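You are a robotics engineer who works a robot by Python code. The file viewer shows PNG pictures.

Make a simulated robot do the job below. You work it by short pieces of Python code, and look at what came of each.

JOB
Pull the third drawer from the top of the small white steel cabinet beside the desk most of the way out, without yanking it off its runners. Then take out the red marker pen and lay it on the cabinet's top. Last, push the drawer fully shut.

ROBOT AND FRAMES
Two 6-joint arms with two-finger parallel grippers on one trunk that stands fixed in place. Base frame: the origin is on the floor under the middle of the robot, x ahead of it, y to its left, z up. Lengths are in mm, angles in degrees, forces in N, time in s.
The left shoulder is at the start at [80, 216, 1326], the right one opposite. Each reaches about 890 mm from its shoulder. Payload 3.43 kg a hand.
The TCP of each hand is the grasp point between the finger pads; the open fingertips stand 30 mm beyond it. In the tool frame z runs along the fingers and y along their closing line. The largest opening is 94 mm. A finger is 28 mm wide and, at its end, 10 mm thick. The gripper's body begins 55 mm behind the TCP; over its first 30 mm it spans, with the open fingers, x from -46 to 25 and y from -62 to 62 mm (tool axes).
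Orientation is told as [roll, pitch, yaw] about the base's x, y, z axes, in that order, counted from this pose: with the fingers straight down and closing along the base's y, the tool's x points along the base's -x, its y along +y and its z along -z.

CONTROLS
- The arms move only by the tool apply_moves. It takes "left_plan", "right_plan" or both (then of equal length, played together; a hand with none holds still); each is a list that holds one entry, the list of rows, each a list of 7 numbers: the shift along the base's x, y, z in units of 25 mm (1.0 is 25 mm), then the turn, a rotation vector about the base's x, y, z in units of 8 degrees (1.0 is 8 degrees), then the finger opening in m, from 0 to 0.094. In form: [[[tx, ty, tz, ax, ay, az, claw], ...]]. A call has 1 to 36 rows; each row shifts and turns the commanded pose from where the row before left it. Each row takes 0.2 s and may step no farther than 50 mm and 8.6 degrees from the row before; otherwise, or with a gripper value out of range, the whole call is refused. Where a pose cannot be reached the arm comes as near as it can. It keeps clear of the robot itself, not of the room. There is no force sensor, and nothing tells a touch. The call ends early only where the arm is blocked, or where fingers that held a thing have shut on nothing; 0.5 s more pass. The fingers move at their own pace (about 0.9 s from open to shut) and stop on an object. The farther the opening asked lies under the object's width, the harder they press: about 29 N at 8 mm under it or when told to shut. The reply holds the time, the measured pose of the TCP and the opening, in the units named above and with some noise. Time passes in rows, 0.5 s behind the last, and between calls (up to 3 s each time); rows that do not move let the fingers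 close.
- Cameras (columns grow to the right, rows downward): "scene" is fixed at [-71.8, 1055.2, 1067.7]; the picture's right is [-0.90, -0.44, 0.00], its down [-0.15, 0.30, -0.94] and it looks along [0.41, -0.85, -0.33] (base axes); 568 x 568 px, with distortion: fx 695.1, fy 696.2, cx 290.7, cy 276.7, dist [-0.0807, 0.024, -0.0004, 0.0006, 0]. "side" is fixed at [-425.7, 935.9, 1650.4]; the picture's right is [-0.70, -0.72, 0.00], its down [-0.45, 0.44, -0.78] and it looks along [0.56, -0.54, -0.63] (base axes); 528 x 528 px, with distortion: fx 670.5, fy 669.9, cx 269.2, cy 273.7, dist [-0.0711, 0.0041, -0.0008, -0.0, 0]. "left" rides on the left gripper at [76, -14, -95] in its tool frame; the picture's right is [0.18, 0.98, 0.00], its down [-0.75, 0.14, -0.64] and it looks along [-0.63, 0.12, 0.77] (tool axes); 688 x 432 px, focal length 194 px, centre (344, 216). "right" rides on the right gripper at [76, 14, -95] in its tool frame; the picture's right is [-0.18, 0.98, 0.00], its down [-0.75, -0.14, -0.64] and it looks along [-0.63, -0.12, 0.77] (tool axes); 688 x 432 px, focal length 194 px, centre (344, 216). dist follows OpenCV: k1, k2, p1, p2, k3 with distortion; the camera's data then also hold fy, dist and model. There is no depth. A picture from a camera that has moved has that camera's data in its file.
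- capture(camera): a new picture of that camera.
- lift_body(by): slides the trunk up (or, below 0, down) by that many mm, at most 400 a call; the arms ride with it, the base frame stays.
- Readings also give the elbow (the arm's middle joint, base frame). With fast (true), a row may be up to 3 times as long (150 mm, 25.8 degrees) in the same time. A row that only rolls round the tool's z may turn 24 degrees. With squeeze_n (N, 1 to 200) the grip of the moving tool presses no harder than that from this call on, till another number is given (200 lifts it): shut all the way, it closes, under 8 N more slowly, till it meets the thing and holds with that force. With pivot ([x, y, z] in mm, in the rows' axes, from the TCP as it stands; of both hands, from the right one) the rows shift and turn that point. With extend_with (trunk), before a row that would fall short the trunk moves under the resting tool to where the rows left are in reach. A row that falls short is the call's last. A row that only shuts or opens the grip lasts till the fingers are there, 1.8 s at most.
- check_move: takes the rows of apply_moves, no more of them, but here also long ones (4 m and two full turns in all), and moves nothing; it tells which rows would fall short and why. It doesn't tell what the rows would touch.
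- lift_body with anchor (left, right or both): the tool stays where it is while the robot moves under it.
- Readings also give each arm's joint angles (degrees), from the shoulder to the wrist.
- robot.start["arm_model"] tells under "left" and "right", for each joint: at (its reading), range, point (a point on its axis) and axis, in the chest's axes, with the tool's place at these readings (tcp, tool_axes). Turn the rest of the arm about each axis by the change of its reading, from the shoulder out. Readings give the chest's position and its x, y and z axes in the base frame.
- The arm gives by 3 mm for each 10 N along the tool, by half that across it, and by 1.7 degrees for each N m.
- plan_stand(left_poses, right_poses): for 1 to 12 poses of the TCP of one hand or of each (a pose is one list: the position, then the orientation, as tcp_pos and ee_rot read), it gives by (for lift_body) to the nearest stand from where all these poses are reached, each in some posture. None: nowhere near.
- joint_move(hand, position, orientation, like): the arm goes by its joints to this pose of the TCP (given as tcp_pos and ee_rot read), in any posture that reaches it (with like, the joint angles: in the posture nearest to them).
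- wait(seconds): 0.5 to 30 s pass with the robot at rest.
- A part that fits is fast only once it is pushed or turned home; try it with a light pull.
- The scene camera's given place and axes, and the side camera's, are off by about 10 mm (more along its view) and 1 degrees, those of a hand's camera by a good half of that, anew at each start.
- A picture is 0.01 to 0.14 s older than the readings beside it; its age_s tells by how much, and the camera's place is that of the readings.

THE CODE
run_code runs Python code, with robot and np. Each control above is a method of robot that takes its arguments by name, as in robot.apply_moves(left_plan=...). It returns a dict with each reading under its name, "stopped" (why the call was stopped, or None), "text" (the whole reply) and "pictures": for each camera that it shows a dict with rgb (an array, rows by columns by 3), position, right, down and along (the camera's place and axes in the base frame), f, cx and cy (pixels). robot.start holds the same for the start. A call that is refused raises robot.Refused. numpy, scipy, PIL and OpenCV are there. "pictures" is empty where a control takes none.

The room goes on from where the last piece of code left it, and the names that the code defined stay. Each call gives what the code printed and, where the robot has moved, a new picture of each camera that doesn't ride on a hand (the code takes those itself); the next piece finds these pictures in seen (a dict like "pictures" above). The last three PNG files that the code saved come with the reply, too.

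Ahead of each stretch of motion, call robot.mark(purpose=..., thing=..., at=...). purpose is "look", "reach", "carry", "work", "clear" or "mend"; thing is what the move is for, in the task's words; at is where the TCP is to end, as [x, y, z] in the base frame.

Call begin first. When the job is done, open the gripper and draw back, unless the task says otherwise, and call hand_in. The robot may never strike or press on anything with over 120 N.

Request:
begin()

```text
The code runs in /workdir/runs/start0.
t: 0.0
left_tcp_pos: [573.9, 221.8, 901.7]
left_ee_rot: [0.1, 0.0, 0.0]
left_finger_gap: 94.1
left_joint angles: [0.7, 25.3, 0.0, 88.3, 0.0, -113.6, -0.7]
left_elbow: [267.8, 217.5, 1013.7]
right_tcp_pos: [425.9, -177.9, 833.8]
right_ee_rot: [0.0, 0.0, 0.0]
right_finger_gap: 94.1
right_joint angles: [-6.3, -0.1, 0.0, 110.4, 0.0, -110.3, 6.3]
right_elbow: [117.4, -210.2, 963.0]
trunk travel left (down, up): [-657.0, 183.0]
chest position: [0.2, 0.5, 1325.8]
chest axes: [[1.0, 0.0, -0.0002], [0.0, 1.0, 0.0], [0.0002, 0.0, 1.0]]
at 0 s; pictures: scene, side
```

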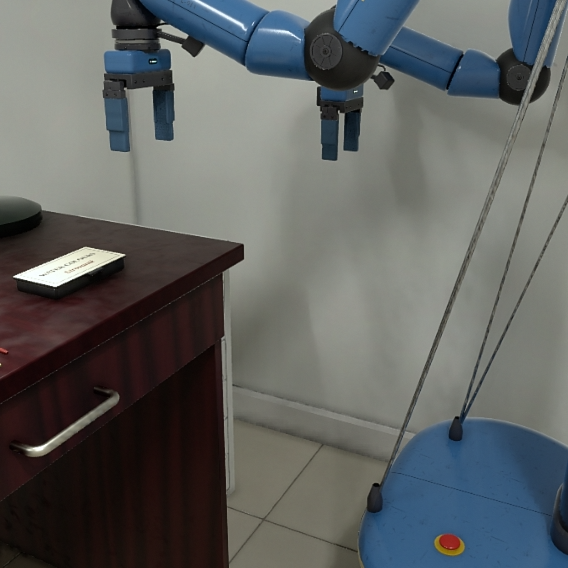

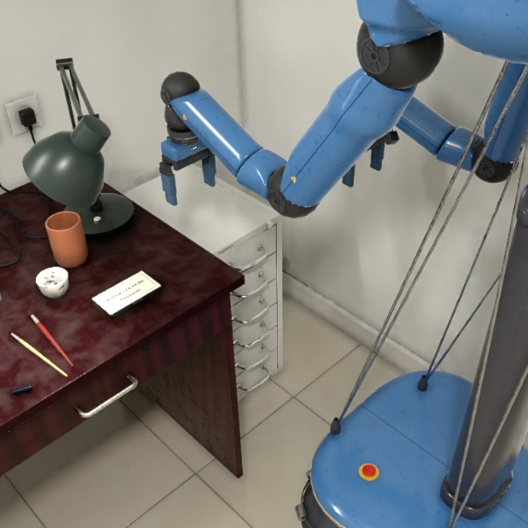

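```python
from PIL import Image
import cv2, json
print({k:v for k,v in robot.start.items() if k not in ('pictures',)})
P={}
for c in ['left','right','side','scene']:
    r=robot.capture(camera=c)
    p=r['pictures'][c]; P[c]=p
    print(c,{k:v for k,v in p.items() if k!='rgb'})
def save(p,name,s=2,crop=None):
    im=Image.fromarray(np.asarray(p['rgb']).astype(np.uint8))
    if crop: im=im.crop(crop)
    im=im.resize((int(im.width*s),int(im.height*s)),Image.BICUBIC); im.save(name)
save(P['left'],'l.png');save(P['right'],'r.png');save(P['side'],'s.png',4,(110,150,330,420))
```

```text
{'stopped': None, 'text': 't: 0.0\nleft_tcp_pos: [573.9, 221.8, 901.7]\nleft_ee_rot: [0.1, 0.0, 0.0]\nleft_finger_gap: 94.1\nleft_joint angles: [0.7, 25.3, 0.0, 88.3, 0.0, -113.6, -0.7]\nleft_elbow: [267.8, 217.5, 1013.7]\nright_tcp_pos: [425.9, -177.9, 833.8]\nright_ee_rot: [0.0, 0.0, 0.0]\nright_finger_gap: 94.1\nright_joint angles: [-6.3, -0.1, 0.0, 110.4, 0.0, -110.3, 6.3]\nright_elbow: [117.4, -210.2, 963.0]\ntrunk travel left (down, up): [-657.0, 183.0]\nchest position: [0.2, 0.5, 1325.8]\nchest axes: [[1.0, 0.0, -0.0002], [0.0, 1.0, 0.0], [0.0002, 0.0, 1.0]]', 't': 0.0, 'left_tcp_pos': [573.9, 221.8, 901.7], 'left_ee_rot': [0.1, 0.0, 0.0], 'left_finger_gap': 94.1, 'left_joint angles': [0.7, 25.3, 0.0, 88.3, 0.0, -113.6, -0.7], 'left_elbow': [267.8, 217.5, 1013.7], 'right_tcp_pos': [425.9, -177.9, 833.8], 'right_ee_rot': [0.0, 0.0, 0.0], 'right_finger_gap': 94.1, 'right_joint angles': [-6.3, -0.1, 0.0, 110.4, 0.0, -110.3, 6.3], 'right_elbow': [117.4, -210.2, 963.0], 'trunk travel left (down, up)': [-657.0, 183.0], 'chest position': [0.2, 0.5, 1325.8], 'chest axes': [[1.0, 0.0, -0.0002], [0.0, 1.0, 0.0], [0.0002, 0.0, 1.0]], 'arm_model': {'left': {'at': [0.72, 25.31, 0.0, 88.26, 0.0, -113.58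, -0.72], 'range': [[-107.0, 107.0], [-66.0, 124.0], [0.0, 0.0], [2.0, 147.0], [-164.0, 164.0], [-115.0, 115.0], [-172.0, 172.0]], 'point': [[79.7, 215.6, 102.1], [79.7, 215.6, 0.2], [126.2, 216.2, -98.0], [268.2, 218.0, -311.5], [376.1, 219.4, -304.8], [574.0, 221.9, -218.4], [574.0, 221.9, -288.4]], 'axis': [[-0.0002, 0.0, 1.0], [0.0126, -0.9999, 0.0], [0.0, 0.0, 0.0], [0.0126, -0.9999, 0.0], [-0.9163, -0.0116, -0.4002], [0.0126, -0.9999, -0.0001], [-0.0002, -0.0001, 1.0]], 'slides': [False, False, False, False, False, False, False], 'tcp': [574.0, 221.9, -423.4], 'tool_axes': [[-1.0, 0.0, -0.0002], [0.0, 1.0, 0.0001], [0.0002, 0.0001, -1.0]]}, 'right': {'at': [-6.31, -0.14, 0.0, 110.42, 0.0, -110.29, 6.31], 'range': [[-107.0, 107.0], [-66.0, 124.0], [0.0, 0.0], [2.0, 147.0], [-164.0, 164.0], [-115.0, 115.0], [-172.0, 172.0]], 'point': [[79.7, -215.6, 102.1], [79.7, -215.6, 0.2], [79.5, -215.7, -108.5], [115.7, -211.7, -362.3], [223.2, -199.8, -361.8], [424.5, -177.5, -286.9], [424.5, -177.5, -356.9]], 'axis': [[0.0002, 0.0, -1.0], [0.1099, -0.9939, 0.0], [0.0, 0.0, 0.0], [0.1099, -0.9939, 0.0], [0.9322, 0.1031, 0.3469], [0.1099, -0.9939, 0.0001], [0.0002, -0.0001, -1.0]], 'slides': [False, False, False, False, False, False, False], 'tcp': [424.6, -177.5, -491.9], 'tool_axes': [[-1.0, 0.0, -0.0002], [0.0, 1.0, -0.0001], [0.0002, -0.0001, -1.0]]}}}
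left {'position': array([497.7, 207.7, 996.1]), 'right': array([-1.844e-01,  9.828e-01,  5.000e-04]), 'down': array([0.7526, 0.1409, 0.6433]), 'along': array([ 0.6322,  0.1191, -0.7656]), 'f': 193.8, 'cx': 344.0, 'cy': 216.0, 'age_s': 0.101}
right {'position': array([ 349.4, -162.4,  929.4]), 'right': array([1.851e-01, 9.827e-01, 6.000e-04]), 'down': array([ 0.7543, -0.1424,  0.6409]), 'along': array([ 0.6299, -0.1181, -0.7676]), 'f': 193.8, 'cx': 344.0, 'cy': 216.0, 'age_s': 0.096}
side {'position': array([-425.7,  935.9, 1650.4]), 'right': array([-0.6964, -0.7177,  0.    ]), 'down': array([-0.4521,  0.4387, -0.7766]), 'along': array([ 0.5574, -0.5408, -0.63  ]), 'f': 670.5, 'cx': 269.2, 'cy': 273.7, 'fy': 669.9, 'dist': array([-0.0711,  0.0041, -0.0008, -0.    ,  0.    ]), 'model': 'radial', 'age_s': 0.108}
scene {'position': array([ -71.8, 1055.2, 1067.7]), 'right': array([-0.8983, -0.4394,  0.    ]), 'down': array([-0.1456,  0.2977, -0.9435]), 'along': array([ 0.4146, -0.8475, -0.3314]), 'f': 695.1, 'cx': 290.7, 'cy': 276.7, 'fy': 696.2, 'dist': array([-0.0807,  0.024 , -0.0004,  0.0006,  0.    ]), 'model': 'radial', 'age_s': 0.104}
at 0 s; pictures: l.png, r.png, s.png
```

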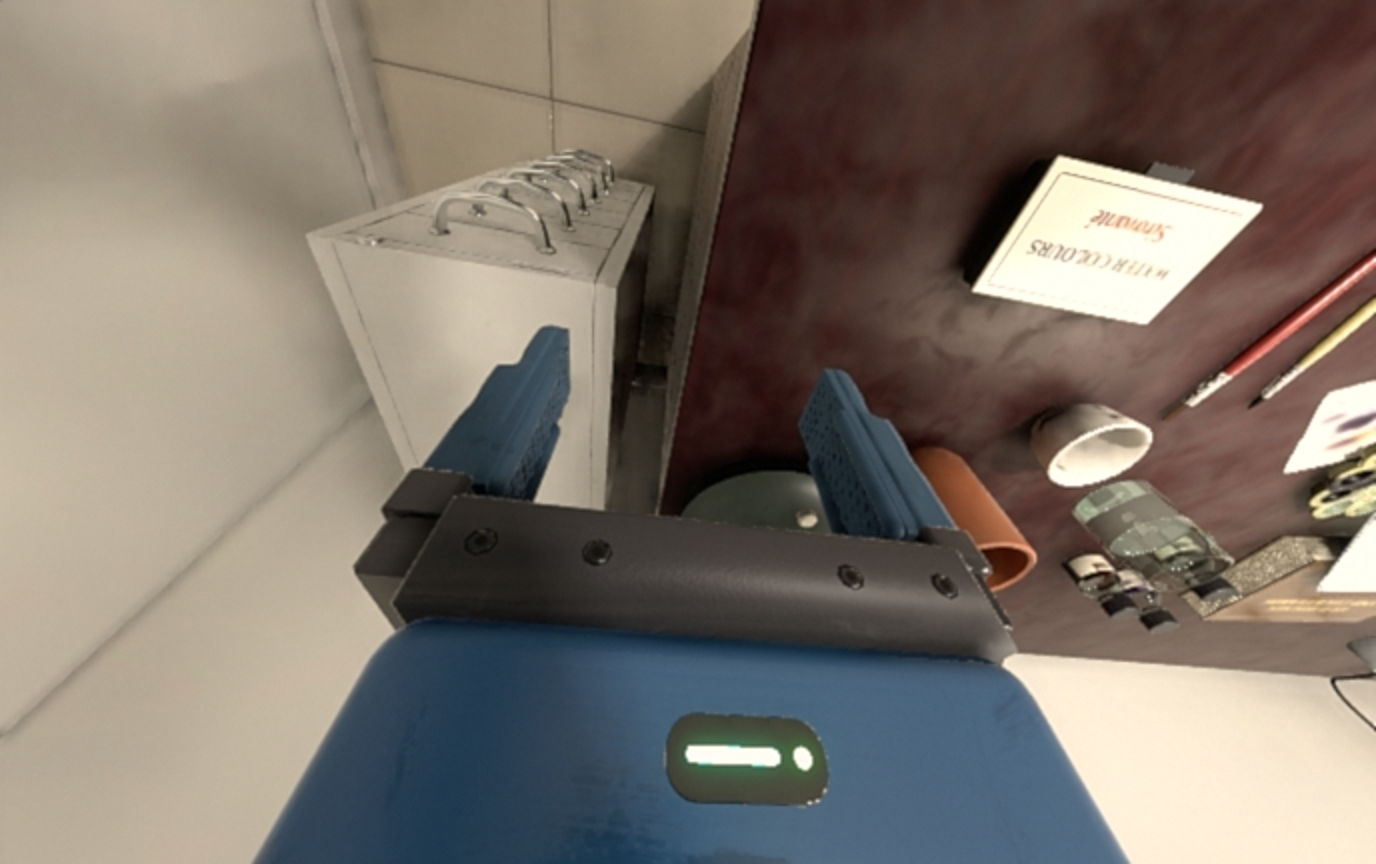

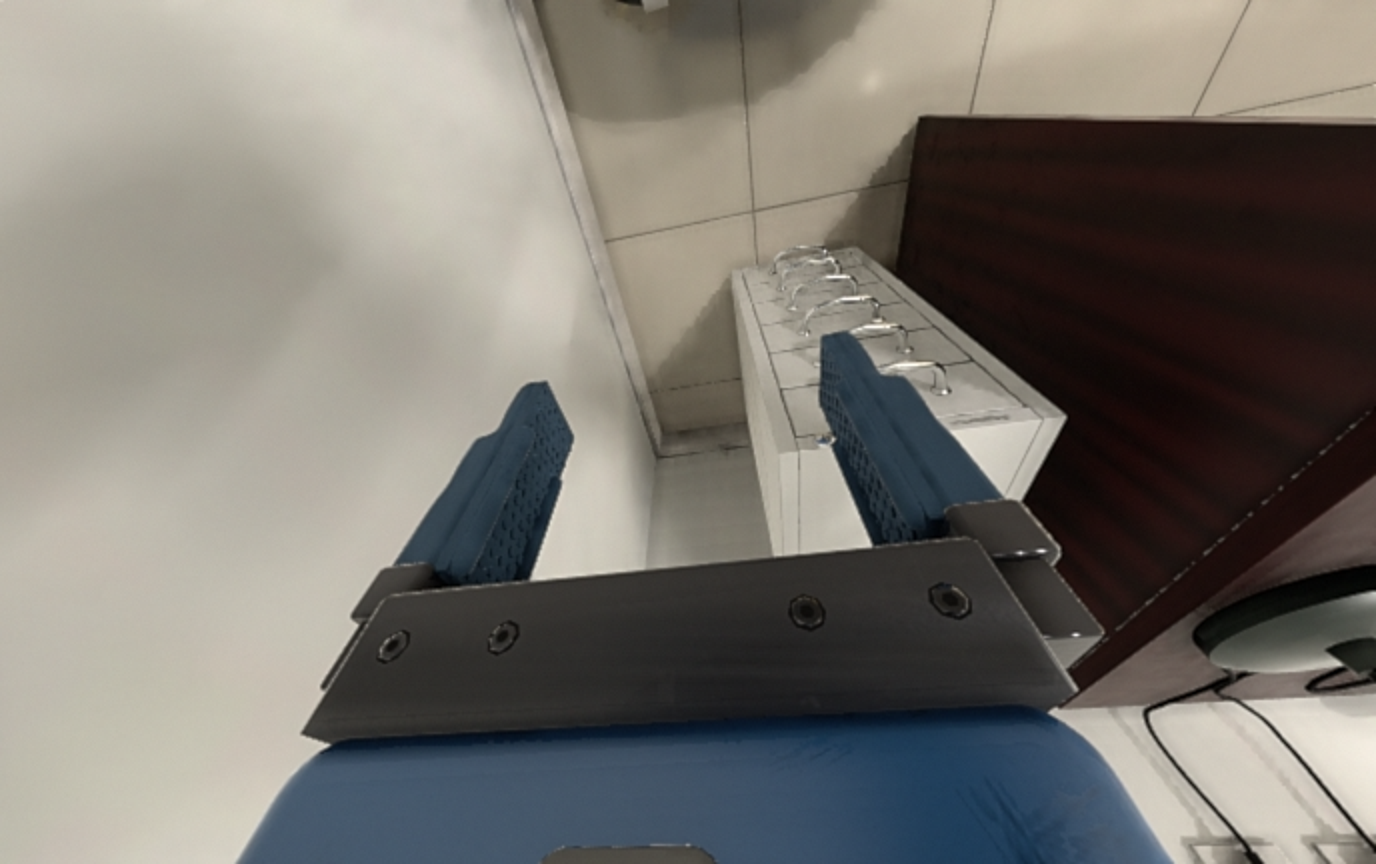

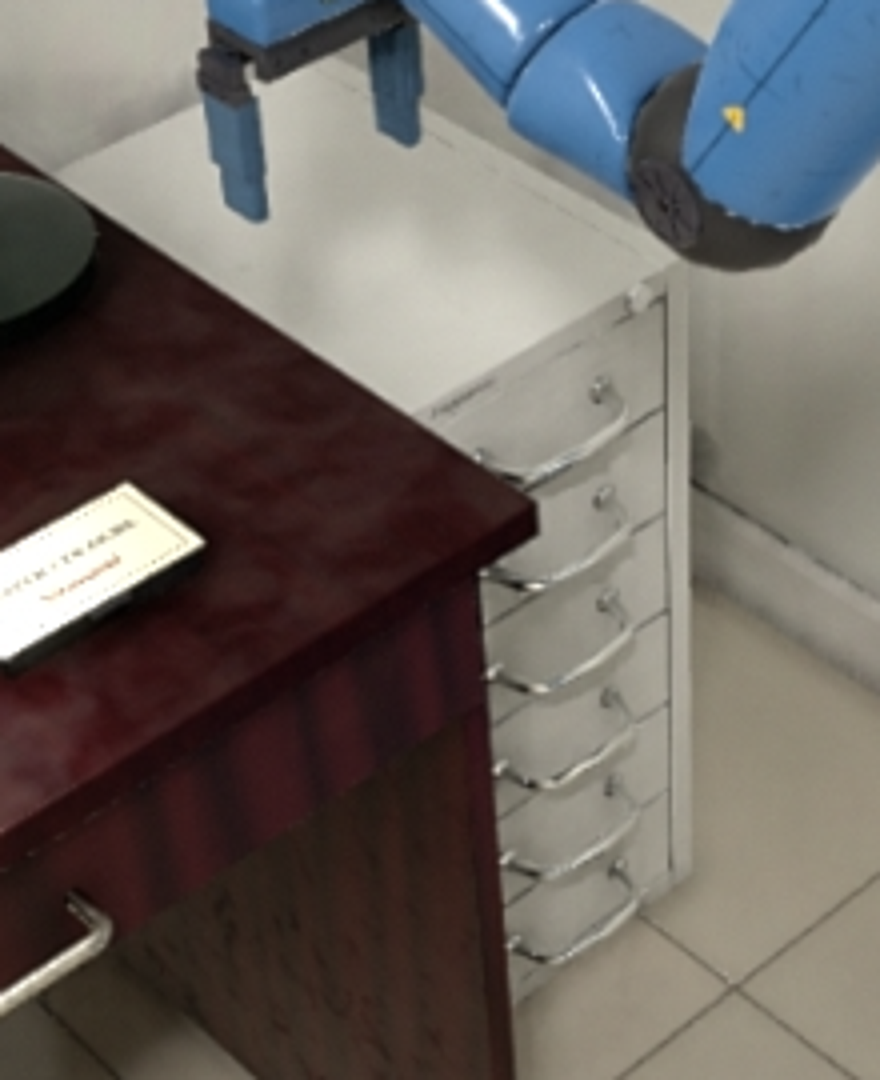

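```python
from PIL import ImageDraw
def zoom(p,name,crop,s=6,pts=None,grid=10,gain=1.0):
    a=np.clip(np.asarray(p['rgb']).astype(float)*gain,0,255).astype(np.uint8)
    im=Image.fromarray(a).crop(crop)
    im=im.resize((int(im.width*s),int(im.height*s)),Image.BICUBIC)
    d=ImageDraw.Draw(im)
    if grid:
      for x in range((crop[0]//grid+1)*grid,crop[2],grid):
        X=(x-crop[0]+.5)*s; d.line([X,0,X,8],fill=(255,255,0)); d.text((X-8,10),str(x),fill=(0,255,255))
      for y in range((crop[1]//grid+1)*grid,crop[3],grid):
        Y=(y-crop[1]+.5)*s; d.line([0,Y,8,Y],fill=(255,255,0)); d.text((10,Y-5),str(y),fill=(0,255,255))
    if pts is not None:
      for (u,v) in pts:
        X=(u-crop[0]+.5)*s;Y=(v-crop[1]+.5)*s; d.ellipse([X-2,Y-2,X+2,Y+2],fill=(255,0,255))
    im.save(name)
def ray(p,u,v):
    if 'dist' in p:
        K=np.array([[p['f'],0,p['cx']],[0,p['fy'],p['cy']],[0,0,1]])
        x,y=cv2.undistortPoints(np.array([[[u,v]]],float),K,np.array(p['dist']))[0,0]
    else: x,y=(u-p['cx'])/p['f'],(v-p['cy'])/p['f']
    d=x*np.array(p['right'])+y*np.array(p['down'])+np.array(p['along'])
    return np.array(p['position'],float),d/np.linalg.norm(d)
def proj(p,X):
    X=np.atleast_2d(np.array(X,float))-p['position']
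    c=np.stack([X@p['right'],X@p['down'],X@p['along']],1)
    if 'dist' in p:
        K=np.array([[p['f'],0,p['cx']],[0,p['fy'],p['cy']],[0,0,1]])
        return cv2.projectPoints(c,np.zeros(3),np.zeros(3),K,np.array(p['dist']))[0][:,0]
    return c[:,:2]/c[:,2:]*p['f']+[p['cx'],p['cy']]
def tri(*obs):
    A=np.zeros((3,3));b=np.zeros(3);R=[]
    for p,u,v in obs:
        o,d=ray(p,u,v);M=np.eye(3)-np.outer(d,d);A+=M;b+=M@o;R.append((o,M))
    X=np.linalg.solve(A,b)
    return X.round(1),[round(float(np.linalg.norm(M@(X-o))),1) for o,M in R]
def onp(p,u,v,val,ax=2):
    o,d=ray(p,u,v);return (o+d*(val-o[ax])/d[ax]).round(1)
zoom(P['left'],'l.png',(140,55,380,165),6)
zoom(P['right'],'r.png',(350,105,550,245),6)
zoom(P['side'],'s.png',(200,200,310,410),6)
```

```text
at 0 s; pictures: l.png, r.png, s.png
```

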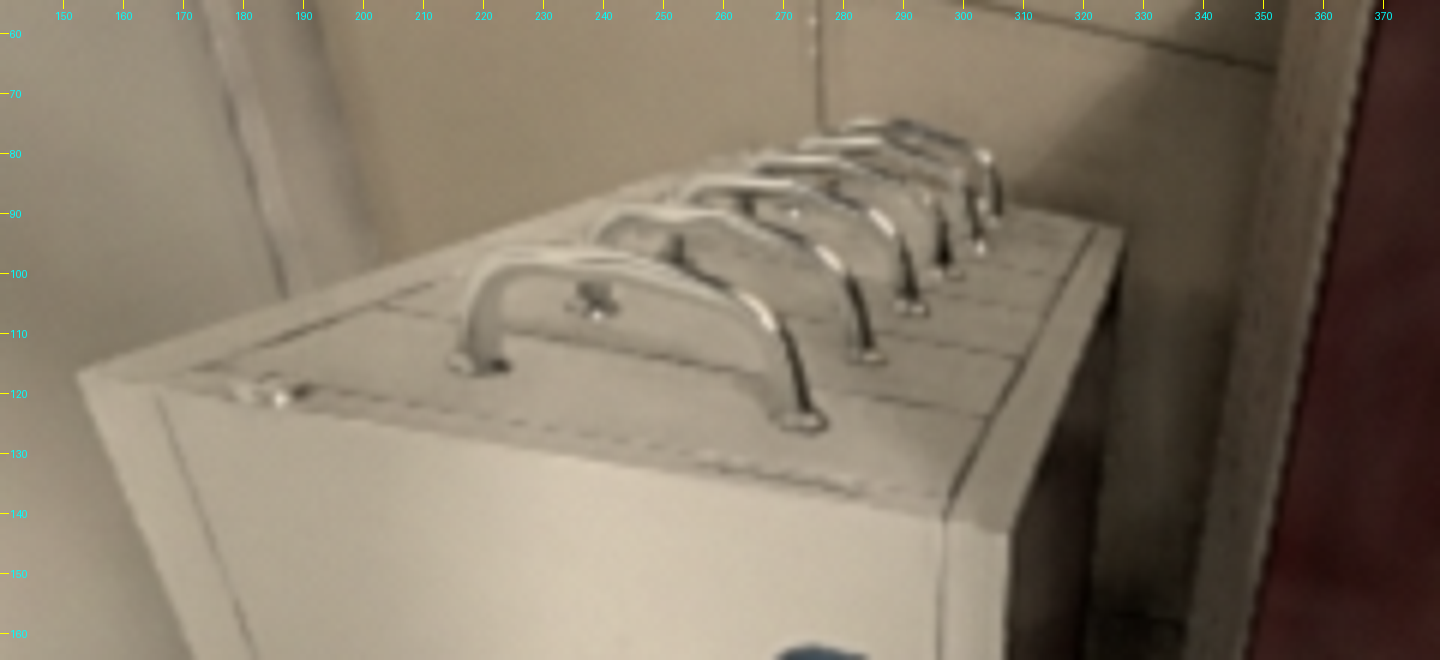

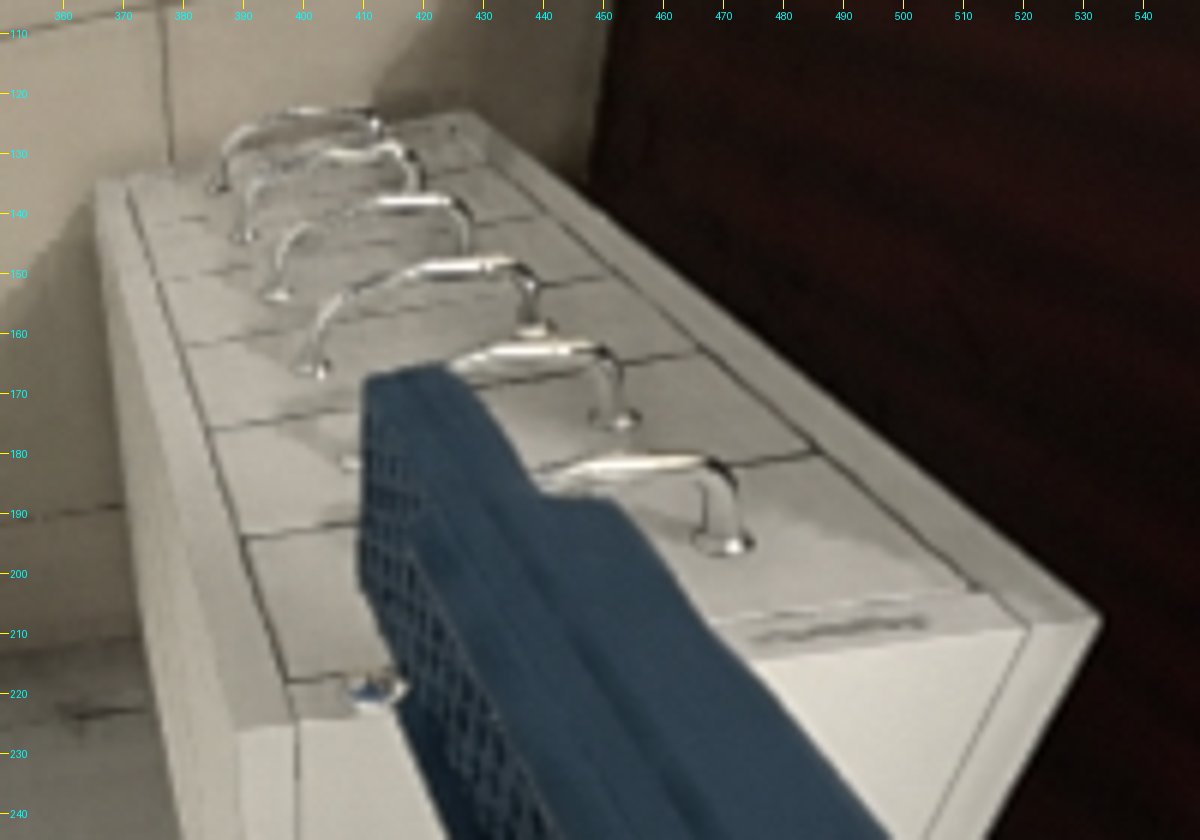

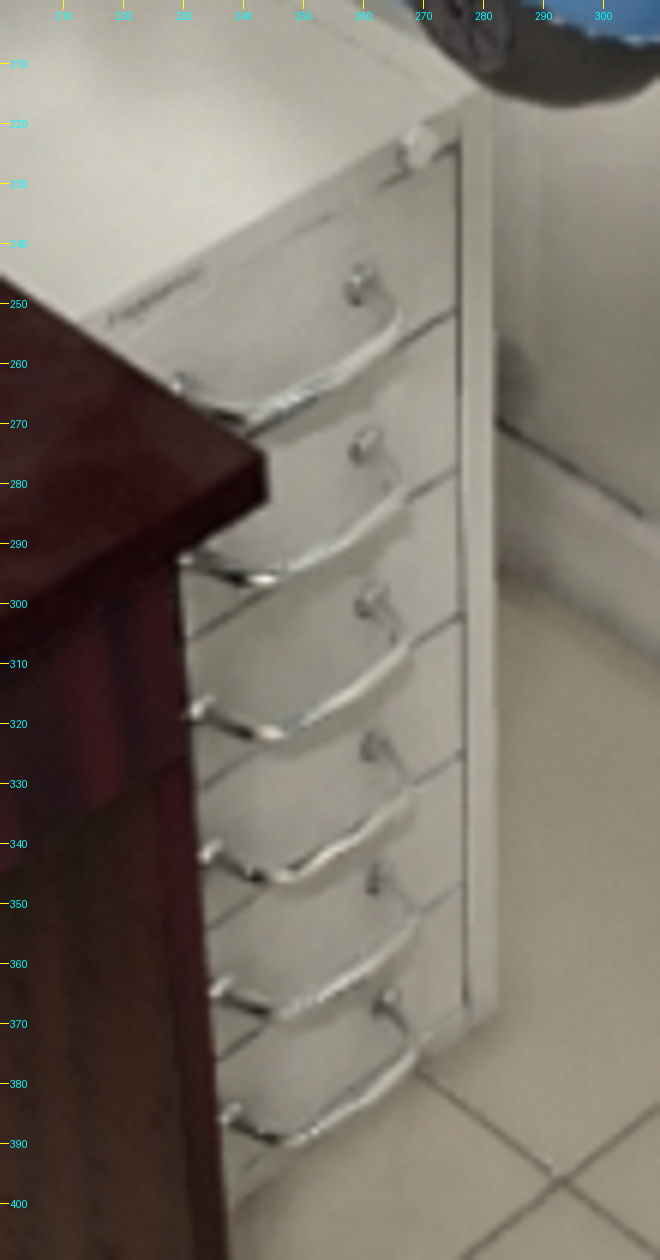

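```python
L,R,S,C=P['left'],P['right'],P['side'],P['scene']
F={
'topR':[(L,152.5,117),(R,389,226),(S,281.5,214)],
'topL':[(L,307.5,143),(R,533,207.5)],
'botL':[(L,327,92.7),(R,428,123)],
'botR':[(R,365.5,135),(S,282.5,367.5)],
'lock':[(L,185,120),(R,412,219.5),(S,269,224)],
'h1L':[(L,273,124.5),(R,470,195),(S,229,263.5)],
'h2L':[(L,284,113.7),(R,452,174.3),(S,230.5,292)],
'h3L':[(L,291.3,105.7),(R,438.5,159.5),(S,232.5,317.7)],
'h4L':[(L,297,100),(S,234,341.7)],
'h1R':[(L,219.5,115),(S,259,247)],
'h2R':[(L,238.3,105.5),(R,409.5,181.5),(S,260,274)],
'h3R':[(R,401.5,166),(S,261,300)],
'h4R':[(R,395.5,153.5),(S,261.5,324)],
'h5R':[(R,390,144),(S,262.5,346)],
'h6R':[(R,386,136),(S,263.5,366.5)],
'tile':[(L,276,49.5),(R,376.5,105.5),(S,293.3,396.3)],
}
for k,v in F.items(): print(k,tri(*v))
print('desk corner',tri((S,243.5,275),(C,243,244)))
print('desk leg',onp(S,242,477,0),onp(R,459.5,58,0))
print('desk edge',[onp(L,u,v,750) for u,v in[(379,0),(367,55),(347,165),(330,255)]])
print('wall',onp(R,303,120,0),onp(R,331,218,0),onp(S,283,293,0),onp(S,400,368,0),onp(C,235,417,0),onp(C,385,461,0))
print('base',tri((S,335,427),(C,375,497)),tri((S,423,383),(C,456,430)))
```

```text
topR (array([ 638.6, -121.8,  629.4]), [16.7, 1.7, 17.6])
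topL (array([642.7, 162.1, 624.7]), [3.8, 3.8])
botL (array([642.4, 158.9,  14.7]), [3.4, 3.4])
botR (array([ 620.2, -124.6,   59.2]), [11.3, 11.3])
lock (array([635.2, -71.8, 623.2]), [17.2, 0.9, 17.2])
h1L (array([632.4,  70.4, 572.6]), [15.3, 4.5, 12.6])
h2L (array([631.9,  71. , 477.6]), [15.0, 4.4, 12.6])
h3L (array([631.1,  70.1, 385.5]), [14.8, 4.5, 13.2])
h4L (array([625.8,  74.1, 301.3]), [13.7, 13.7])
h1R (array([628.9, -30.3, 575.5]), [14.7, 14.7])
h2R (array([633.9, -37.4, 475.6]), [16.0, 3.2, 14.8])
h3R (array([624.2, -44. , 394.2]), [5.9, 5.9])
h4R (array([623.4, -43.1, 301.6]), [6.6, 6.6])
h5R (array([623.6, -45.1, 209.3]), [7.6, 7.6])
h6R (array([622. , -45.5, 120.4]), [8.7, 8.7])
tile (array([526.2, -62.4,  34.4]), [18.5, 5.5, 21.9])
desk corner (array([398.4, 224.7, 775.7]), [12.7, 12.7])
desk leg [425.9 218.    0. ] [439.7 258.2   0. ]
desk edge [array([457.9, 230.9, 750. ]), array([494.9, 230.2, 750. ]), array([611.2, 233.3, 750. ]), array([806. , 237.3, 750. ])]
wall [ 535.3 -381.2    0. ] [1113.  -388.9    0. ] [ 915.2 -437.6    0. ] [ 370.7 -445.8   -0. ] [ 863.3 -481.8    0. ] [ 391.7 -461.5    0. ]
base (array([233.5,  72.7, 290.5]), [11.0, 11.0]) (array([ 158.5, -201.4,  297. ]), [7.5, 7.5])
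at 0 s; pictures: none, as the robot has not moved
```

```python
from scipy.spatial.transform import Rotation as Rot
R0=np.diag([-1.,1,-1])
def Rm(rpy): return Rot.from_euler('xyz',rpy,degrees=True).as_matrix()@R0
def rpy(M): return Rot.from_matrix(M@R0.T).as_euler('xyz',degrees=True)
st=robot.start
def tips(h,st=st):
    p=np.array(st[h+'_tcp_pos']);M=Rm(st[h+'_ee_rot']);g=st[h+'_finger_gap']/2
    return np.array([p+M@[x,s*(g+t),30] for s in(1,-1) for t in (0,10) for x in(-14,14)])
T=np.vstack([tips('left'),tips('right')])
zoom(C,'c.png',(90,60,380,280),5,proj(C,T))
zoom(S,'s.png',(110,120,410,300),5,proj(S,T))
zoom(L,'l.png',(170,140,540,340),4,proj(L,tips('left')))
```

```text
at 0 s; pictures: c.png, s.png, l.png
```

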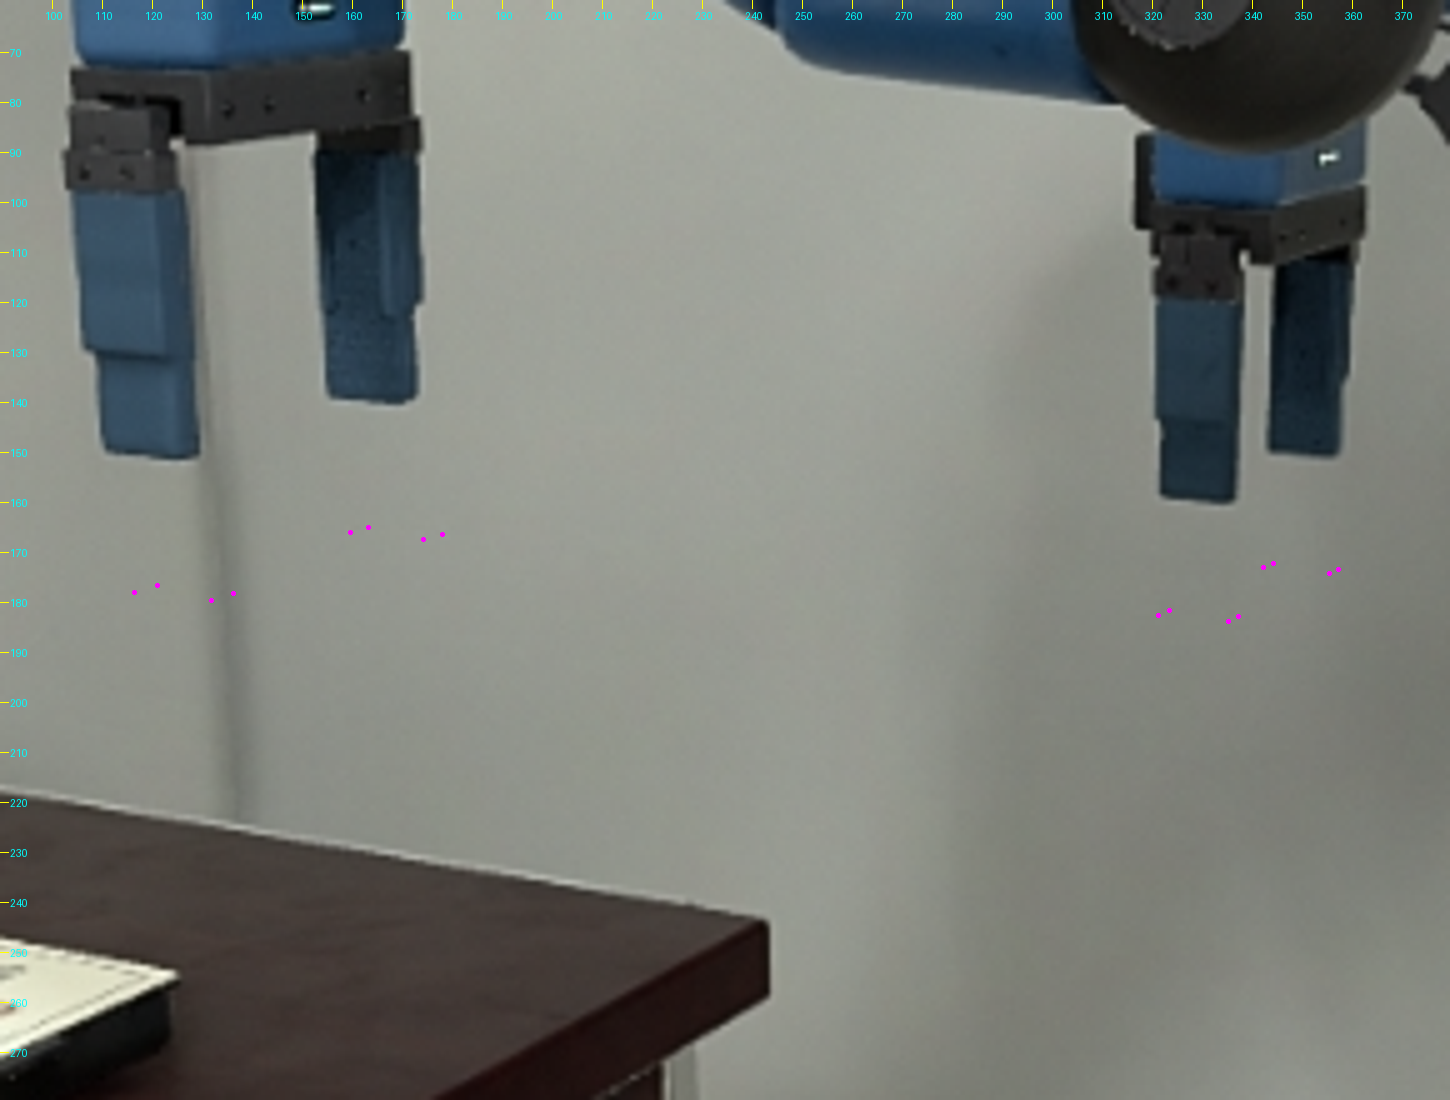

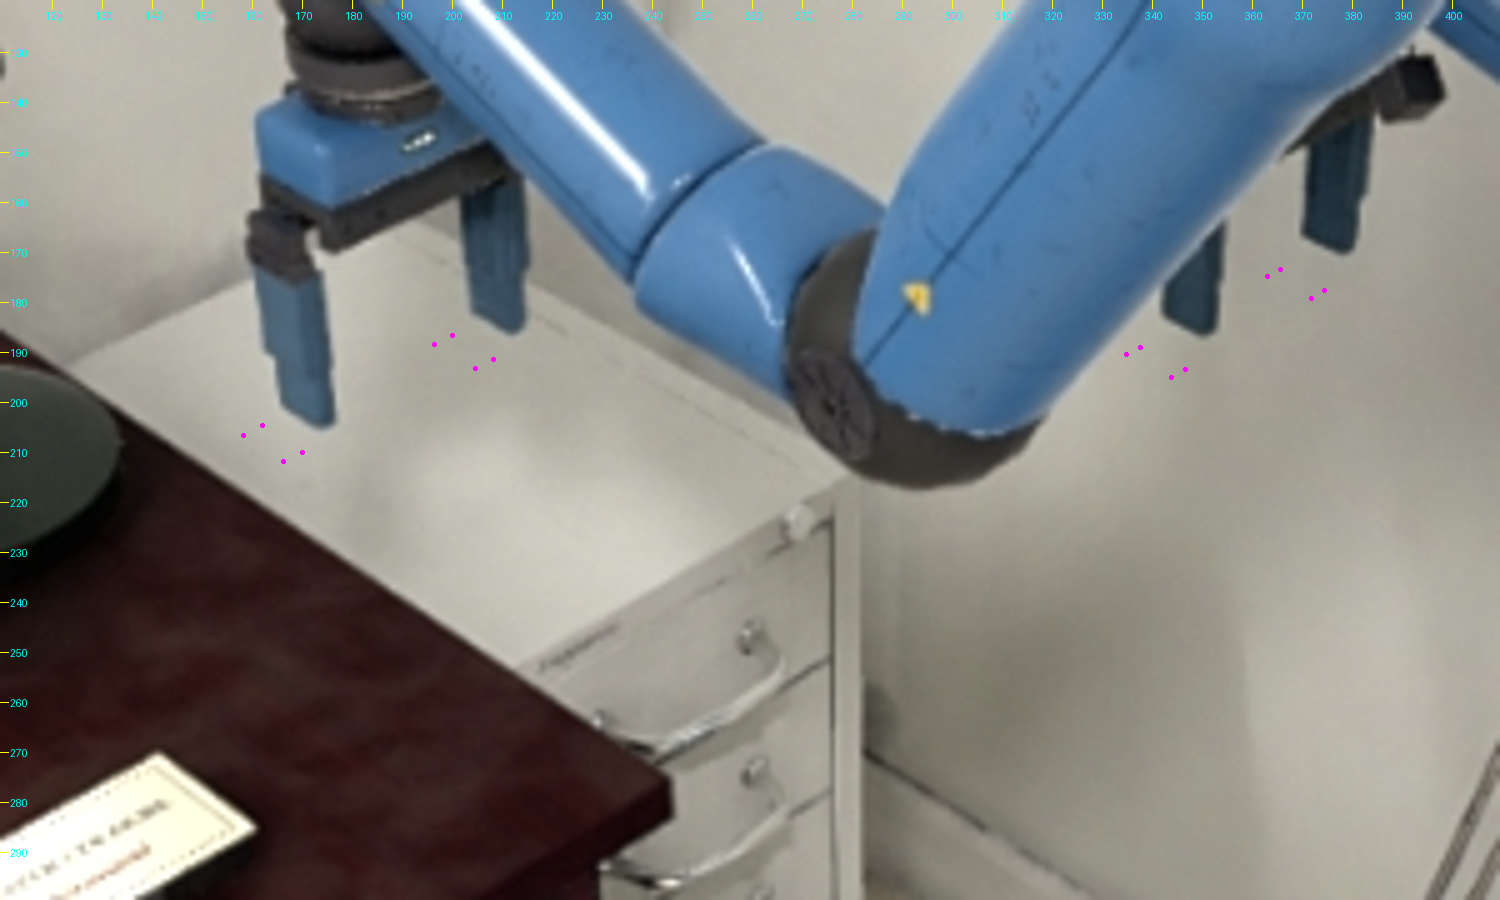

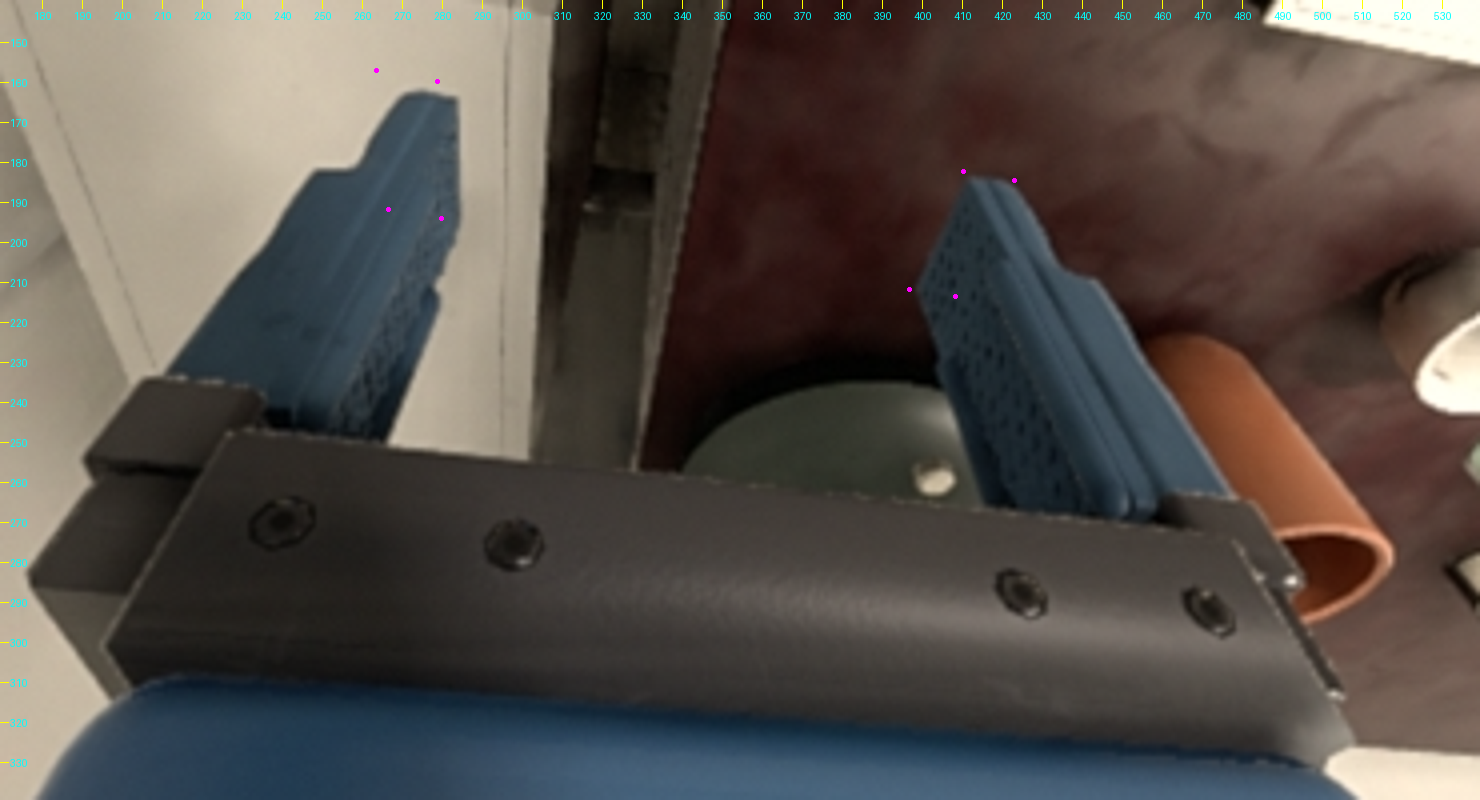

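```python
from scipy.optimize import least_squares
def corr(p,c):
    q=dict(p);A=np.stack([p['right'],p['down'],p['along']],1)
    q['position']=p['position']+A@c[:3]
    B=A@Rot.from_rotvec(np.radians(c[3:6])).as_matrix()
    q['right'],q['down'],q['along']=B[:,0],B[:,1],B[:,2];return q
names=['left','right','side','scene']
for n in names:P[n]['name']=n
cab0=dict(x=640,y=18,yaw=0,W=280,H=625,z1=570,pit=94,hs=55,zb=10)
def cabpt(c,u,v,z):
    a=np.radians(c['yaw']);return np.array([c['x']+u*np.cos(a)-v*np.sin(a),c['y']+u*np.sin(a)+v*np.cos(a),z])
def model(c,k):
    s=1 if k[-1]=='L' else -1
    if k[:3]=='top':return cabpt(c,0,s*c['W']/2,c['H'])
    if k[:3]=='bot':return cabpt(c,0,s*c['W']/2,c['zb'])
    if k[0]=='h' and k[1].isdigit():return cabpt(c,-1,s*c['hs'],c['z1']-(int(k[1])-1)*c['pit'])
F['tile'].append((C,264,519))
F['deskc']=[(S,243.5,275),(C,243,244)]
F['box1']=[(S,161,285),(C,125,254.5),(L,529,77.5)]
F['box2']=[(S,141,270),(C,85,247),(L,485.5,145.5)]
F['rod1']=[(S,335,427),(C,375,497)];F['rod2']=[(S,423,383),(C,456,430)]
tl,tr=tips('left'),tips('right')
known=[(C,tl[:4].mean(0),119.5,150.5),(C,tl[4:].mean(0),163.7,139.5),(C,tr[:4].mean(0),329.3,159.3),(C,tr[4:].mean(0),350.2,150.3),
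(S,tl[:4].mean(0),171.3,202),(S,tl[4:].mean(0),209,183.3),(S,tr[:4].mean(0),347.7,184),(S,tr[4:].mean(0),375.6,168)]
def bundle(F,known,verbose=True):
    free=[k for k in F if model(cab0,k) is None]
    x0=np.r_[np.zeros(24),list(cab0.values()),np.concatenate([tri(*F[k])[0] for k in free])]
    nc=len(cab0)
    def un(x):
        return {n:x[6*i:6*i+6] for i,n in enumerate(names)},dict(zip(cab0,x[24:24+nc])),{k:x[24+nc+3*i:27+nc+3*i] for i,k in enumerate(free)}
    def res(x):
        cc,c,fp=un(x);r=[]
        for n in names:
            r+=list(cc[n]/([3,3,4,.45,.45,.45] if n in('left','right') else [8,8,14,1,1,1]))
        for k,obs in F.items():
            X=fp[k] if k in fp else model(c,k)
            for p,u,v in obs:r+=list((proj(corr(p,cc[p['name']]),X)[0]+(-.5)-[u,v])/.7)
        for p,X,u,v in known:r+=list((proj(corr(p,cc[p['name']]),X)[0]-.5-[u,v])/1.)
        r.append(fp['tile'][2]/1.)
        return np.array(r)
    s=least_squares(res,x0,loss='soft_l1');cc,c,fp=un(s.x)
    sd=np.sqrt(np.diag(np.linalg.inv(s.jac.T@s.jac)))
    if verbose:
        print('rms',np.sqrt(np.mean(s.fun**2)),np.abs(s.fun).max())
        for n in names:print(n,cc[n].round(2))
        print({k:(round(v,1),round(e,1)) for (k,v),e in zip(c.items(),sd[24:])});print({k:v.round(0) for k,v in fp.items()})
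    return cc,c,fp
CC,cab,fp=bundle(F,known)
def cor(p,n=None): 
    q=corr(p,CC[n or p['name']]);q['cx']=p['cx']-.5;q['cy']=p['cy']-.5;return q
Lc,Rc,Sc,Cc=[cor(p) for p in(L,R,S,C)]
print('back edge',onp(Sc,125,191.5,cab['H']),onp(Sc,158,175,cab['H']))
print('wall',onp(Rc,303,120,0),onp(Rc,331,218,0),onp(Sc,283,293,0),onp(Sc,400,368,0),onp(Cc,235,417,0),onp(Cc,385,461,0))
print('desk leg',onp(Sc,242,477,0),onp(Rc,459.5,58,0))
z=[cab['z1']-i*cab['pit'] for i in range(6)]
print('bow1',[onp(Lc,u,v,z[0]) for u,v in[(222,101),(232,97.5),(245,99),(257,102.5),(267,108)]])
print('bow3',[onp(Rc,u,v,z[2]) for u,v in[(405,155),(412,151.5),(420,149.3),(428,148.5),(436,149)]])
print('bow3',[onp(Sc,u,v,z[2]) for u,v in[(244,321.7),(250,320),(258,315),(266,308.5)]])
```

```text
rms 0.5308676412566287 1.668331891266673
left [-1.74 -0.75 -3.9  -0.08 -0.42  0.32]
right [ 0.57 -4.28  5.29  0.35 -0.01 -0.38]
side [-0.24  0.91 -1.5  -0.54 -0.7   0.59]
scene [ 9.96  9.77 22.42 -1.32 -0.33 -0.47]
{'x': (np.float64(641.6), np.float64(2.7)), 'y': (np.float64(20.9), np.float64(2.4)), 'yaw': (np.float64(0.2), np.float64(0.4)), 'W': (np.float64(277.4), np.float64(2.1)), 'H': (np.float64(618.4), np.float64(2.6)), 'z1': (np.float64(551.8), np.float64(2.6)), 'pit': (np.float64(95.8), np.float64(0.8)), 'hs': (np.float64(54.8), np.float64(0.5)), 'zb': (np.float64(4.8), np.float64(5.3))}
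{'lock': array([641., -68., 609.]), 'tile': array([533., -59.,   0.]), 'deskc': array([401., 231., 748.]), 'box1': array([482., 387., 767.]), 'box2': array([549., 387., 767.]), 'rod1': array([222., 112., 292.]), 'rod2': array([ 154., -166.,  283.])}
back edge [1039.3  118.   618.4] [1044.2   -3.3  618.4]
wall [ 531.3 -379.3    0. ] [1103.5 -382.6    0. ] [ 907.  -387.3    0. ] [ 368.2 -395.1    0. ] [ 806.4 -393.7    0. ] [ 363.3 -388.     0. ]
desk leg [427.2 255.    0. ] [432.6 254.5   0. ]
bow1 [array([612.1, -23. , 551.8]), array([602.1,  -2. , 551.8]), array([600.3,  23.2, 551.8]), array([602.4,  46.2, 551.8]), array([609.1,  65.4, 551.8])]
bow3 [array([607.6, -24.3, 360.1]), array([600.4,  -4.2, 360.1]), array([597.9,  18.5, 360.1]), array([599.6,  41.4, 360.1]), array([605.3,  64.5, 360.1])]
bow3 [array([607. ,  63.8, 360.1]), array([600.2,  47.3, 360.1]), array([599.3,  17.5, 360.1]), array([602.9, -17.1, 360.1])]
at 0 s; pictures: none, as the robot has not moved
```

```python
zoom(S,'s.png',(290,0,528,528),2.5,grid=20)
zoom(C,'c.png',(340,0,568,568),2.5,grid=20)
AM=robot.start['arm_model']
def fk(h,q,chest=(0,0,1325.8)):
    m=AM[h];Rr=np.eye(3);t=np.zeros(3);pts=[]
    for i in range(7):
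        p=np.array(m['point'][i]);a=np.array(m['axis'][i])
        pts.append(Rr@p+t+chest)
        if np.linalg.norm(a)<.5:continue
        Ri=Rot.from_rotvec(a/np.linalg.norm(a)*np.radians(q[i]-m['at'][i])).as_matrix()
        t=Rr@(p-Ri@p)+t;Rr=Rr@Ri
    return Rr@m['tcp']+t+chest,Rr@np.array(m['tool_axes']).T,np.array(pts)
idx=[0,1,3,4,5,6]
def ik(h,p,M,q0,cz):
    rg=np.array(AM[h]['range'])[idx]
    def f(x):
        q=np.zeros(7);q[idx]=x;a,B,_=fk(h,q,(0,0,cz))
        return np.r_[a-p,300*Rot.from_matrix(B@M.T).as_rotvec()]
    s=least_squares(f,np.clip(np.array(q0)[idx],rg[:,0]+.1,rg[:,1]-.1),bounds=(rg[:,0],rg[:,1]))
    q=np.zeros(7);q[idx]=s.x;return q,np.linalg.norm(s.fun),fk(h,q,(0,0,cz))[2]
def hand(tilt,yaw,sgn):
    t,y=np.radians([tilt,yaw]);z=np.array([np.cos(t)*np.cos(y),np.cos(t)*np.sin(y),-np.sin(t)])
    x=sgn*np.array([-np.sin(y),np.cos(y),0]);return np.stack([x,np.cross(z,x),z],1)
np.set_printoptions(suppress=True,linewidth=200,precision=1)
for cz in(1000,930):
 for tilt,yaw in[(25,0),(25,20),(25,40),(15,50)]:
  for sgn in(1,):
   q=[20,20,0,40,0,10,90*sgn]
   for x in(585,450,315):
    q,e,pts=ik('right',np.array([x,18,366]),hand(tilt,yaw,sgn),q,cz)
    print(cz,tilt,yaw,sgn,x,q,round(e,1),'elbow',pts[3],'wrist',pts[5])
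```

```text
1000 25 0 1 585 [-36.2  21.6   0.   30.4  77.8  33.2  31.7] 0.0 elbow [ 215.4 -116.4  677. ] wrist [399.2  18.1 452.6]
1000 25 0 1 450 [-51.7   0.    0.   61.2  98.1  45.9  16.7] 0.0 elbow [ 102.8 -186.6  637.8] wrist [264.2  18.1 452.6]
1000 25 0 1 315 [-78.1  -9.4   0.   70.9 107.7  68.5  22.5] 0.0 elbow [  75.2 -237.8  636.6] wrist [129.2  18.1 452.6]
1000 25 20 1 585 [-27.2  14.7   0.   41.7  38.2  10.6  55.3] 0.0 elbow [ 193.3 -157.3  659. ] wrist [410.4 -45.5 452.6]
1000 25 20 1 450 [-41.   -6.3   0.   67.9  84.8  19.1  14.7] 0.0 elbow [  77.8 -217.4  635.9] wrist [275.4 -45.5 452.6]
1000 25 20 1 315 [-70.4 -17.8   0.   77.7  96.2  44.6  18.4] 0.0 elbow [  54.5 -286.9  643.8] wrist [140.4 -45.5 452.6]
1000 25 40 1 585 [-17.5  16.9   0.   38.3 -69.4  21.8 148.1] 0.0 elbow [ 214.  -173.4  664.2] wrist [ 442.6 -101.4  452.6]
1000 25 40 1 450 [-26.6  -6.9   0.   68.6 -77.5  12.4 161.5] 0.0 elbow [  73.5 -218.8  636. ] wrist [ 307.6 -101.4  452.6]
1000 25 40 1 315 [-50.9 -22.3   0.   80.7  57.9  11.7  37.3] 0.0 elbow [  14.5 -296.   650.9] wrist [ 172.6 -101.4  452.6]
1000 15 50 1 585 [-12.5  27.9   0.   12.5 -54.9  44.9 123.4] 12.5 elbow [ 277.4 -171.7  697.4] wrist [ 450.9 -133.1  431.6]
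1000 15 50 1 450 [-17.6  22.3   0.    2.  -39.   59.  105.6] 39.8 elbow [ 243.7 -163.6  679.1] wrist [ 336.4 -134.1  374.5]
1000 15 50 1 315 [-36.1  11.2   0.    2.  -15.2  69.6  93.5] 71.6 elbow [ 166.1 -152.7  651.9] wrist [ 195.7 -131.1  334.3]
930 25 0 1 585 [-36.2  10.6   0.   62.4 109.6  34.6  -6.2] 0.0 elbow [ 162.8 -154.9  580.7] wrist [399.2  18.1 452.6]
930 25 0 1 450 [-51.7  -6.    0.   81.9 111.   49.7  -2.5] 0.0 elbow [  79.  -216.7  565.9] wrist [264.2  18.1 452.6]
930 25 0 1 315 [-78.1 -15.    0.   90.  112.1  73.1   9. ] 0.0 elbow [  67.8 -272.7  570.6] wrist [129.2  18.1 452.6]
930 25 20 1 585 [-27.2   6.2   0.   68.1 -34.7 -11.6 127.3] 0.0 elbow [ 147.4 -180.9  573.9] wrist [410.4 -45.5 452.6]
930 25 20 1 450 [-41.  -12.    0.   87.5 -58.7 -22.4 155.9] 0.0 elbow [  50.5 -241.2  568. ] wrist [275.4 -45.5 452.6]
930 25 20 1 315 [-67.1 -24.    0.   99.5 -65.4 -45.1 172. ] 18.4 elbow [  35.6 -320.5  584.1] wrist [151.6 -45.8 468.6]
930 25 40 1 585 [-17.2  10.1   0.   57.6 -91.4  21.2 172. ] 25.6 elbow [ 175.4 -186.1  579.9] wrist [ 442.7 -103.6  425.1]
930 25 40 1 450 [-27.  -11.7   0.   80.7 -87.2  11.7 172. ] 31.5 elbow [  46.6 -232.6  567.8] wrist [ 299.1 -104.2  419.6]
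930 25 40 1 315 [-50.9 -28.4   0.   98.8 -59.5 -11.5 153.7] 0.0 elbow [  -8.2 -324.1  593.7] wrist [ 172.6 -101.4  452.6]
930 15 50 1 585 [-12.2  12.2   0.   53.5 -82.4  36.6 159.2] 0.0 elbow [ 189.9 -191.8  583.8] wrist [ 457.7 -133.6  419.1]
930 15 50 1 450 [-18.7 -10.1   0.   79.2 -84.1  30.3 164.2] 0.0 elbow [  54.1 -224.4  566.9] wrist [ 322.7 -133.6  419.1]
930 15 50 1 315 [-37.3 -27.4   0.   91.4 -49.9  16.2 135.4] 0.0 elbow [ -26.7 -296.7  591.3] wrist [ 187.7 -133.6  419.1]
at 0 s; pictures: s.png, c.png
```

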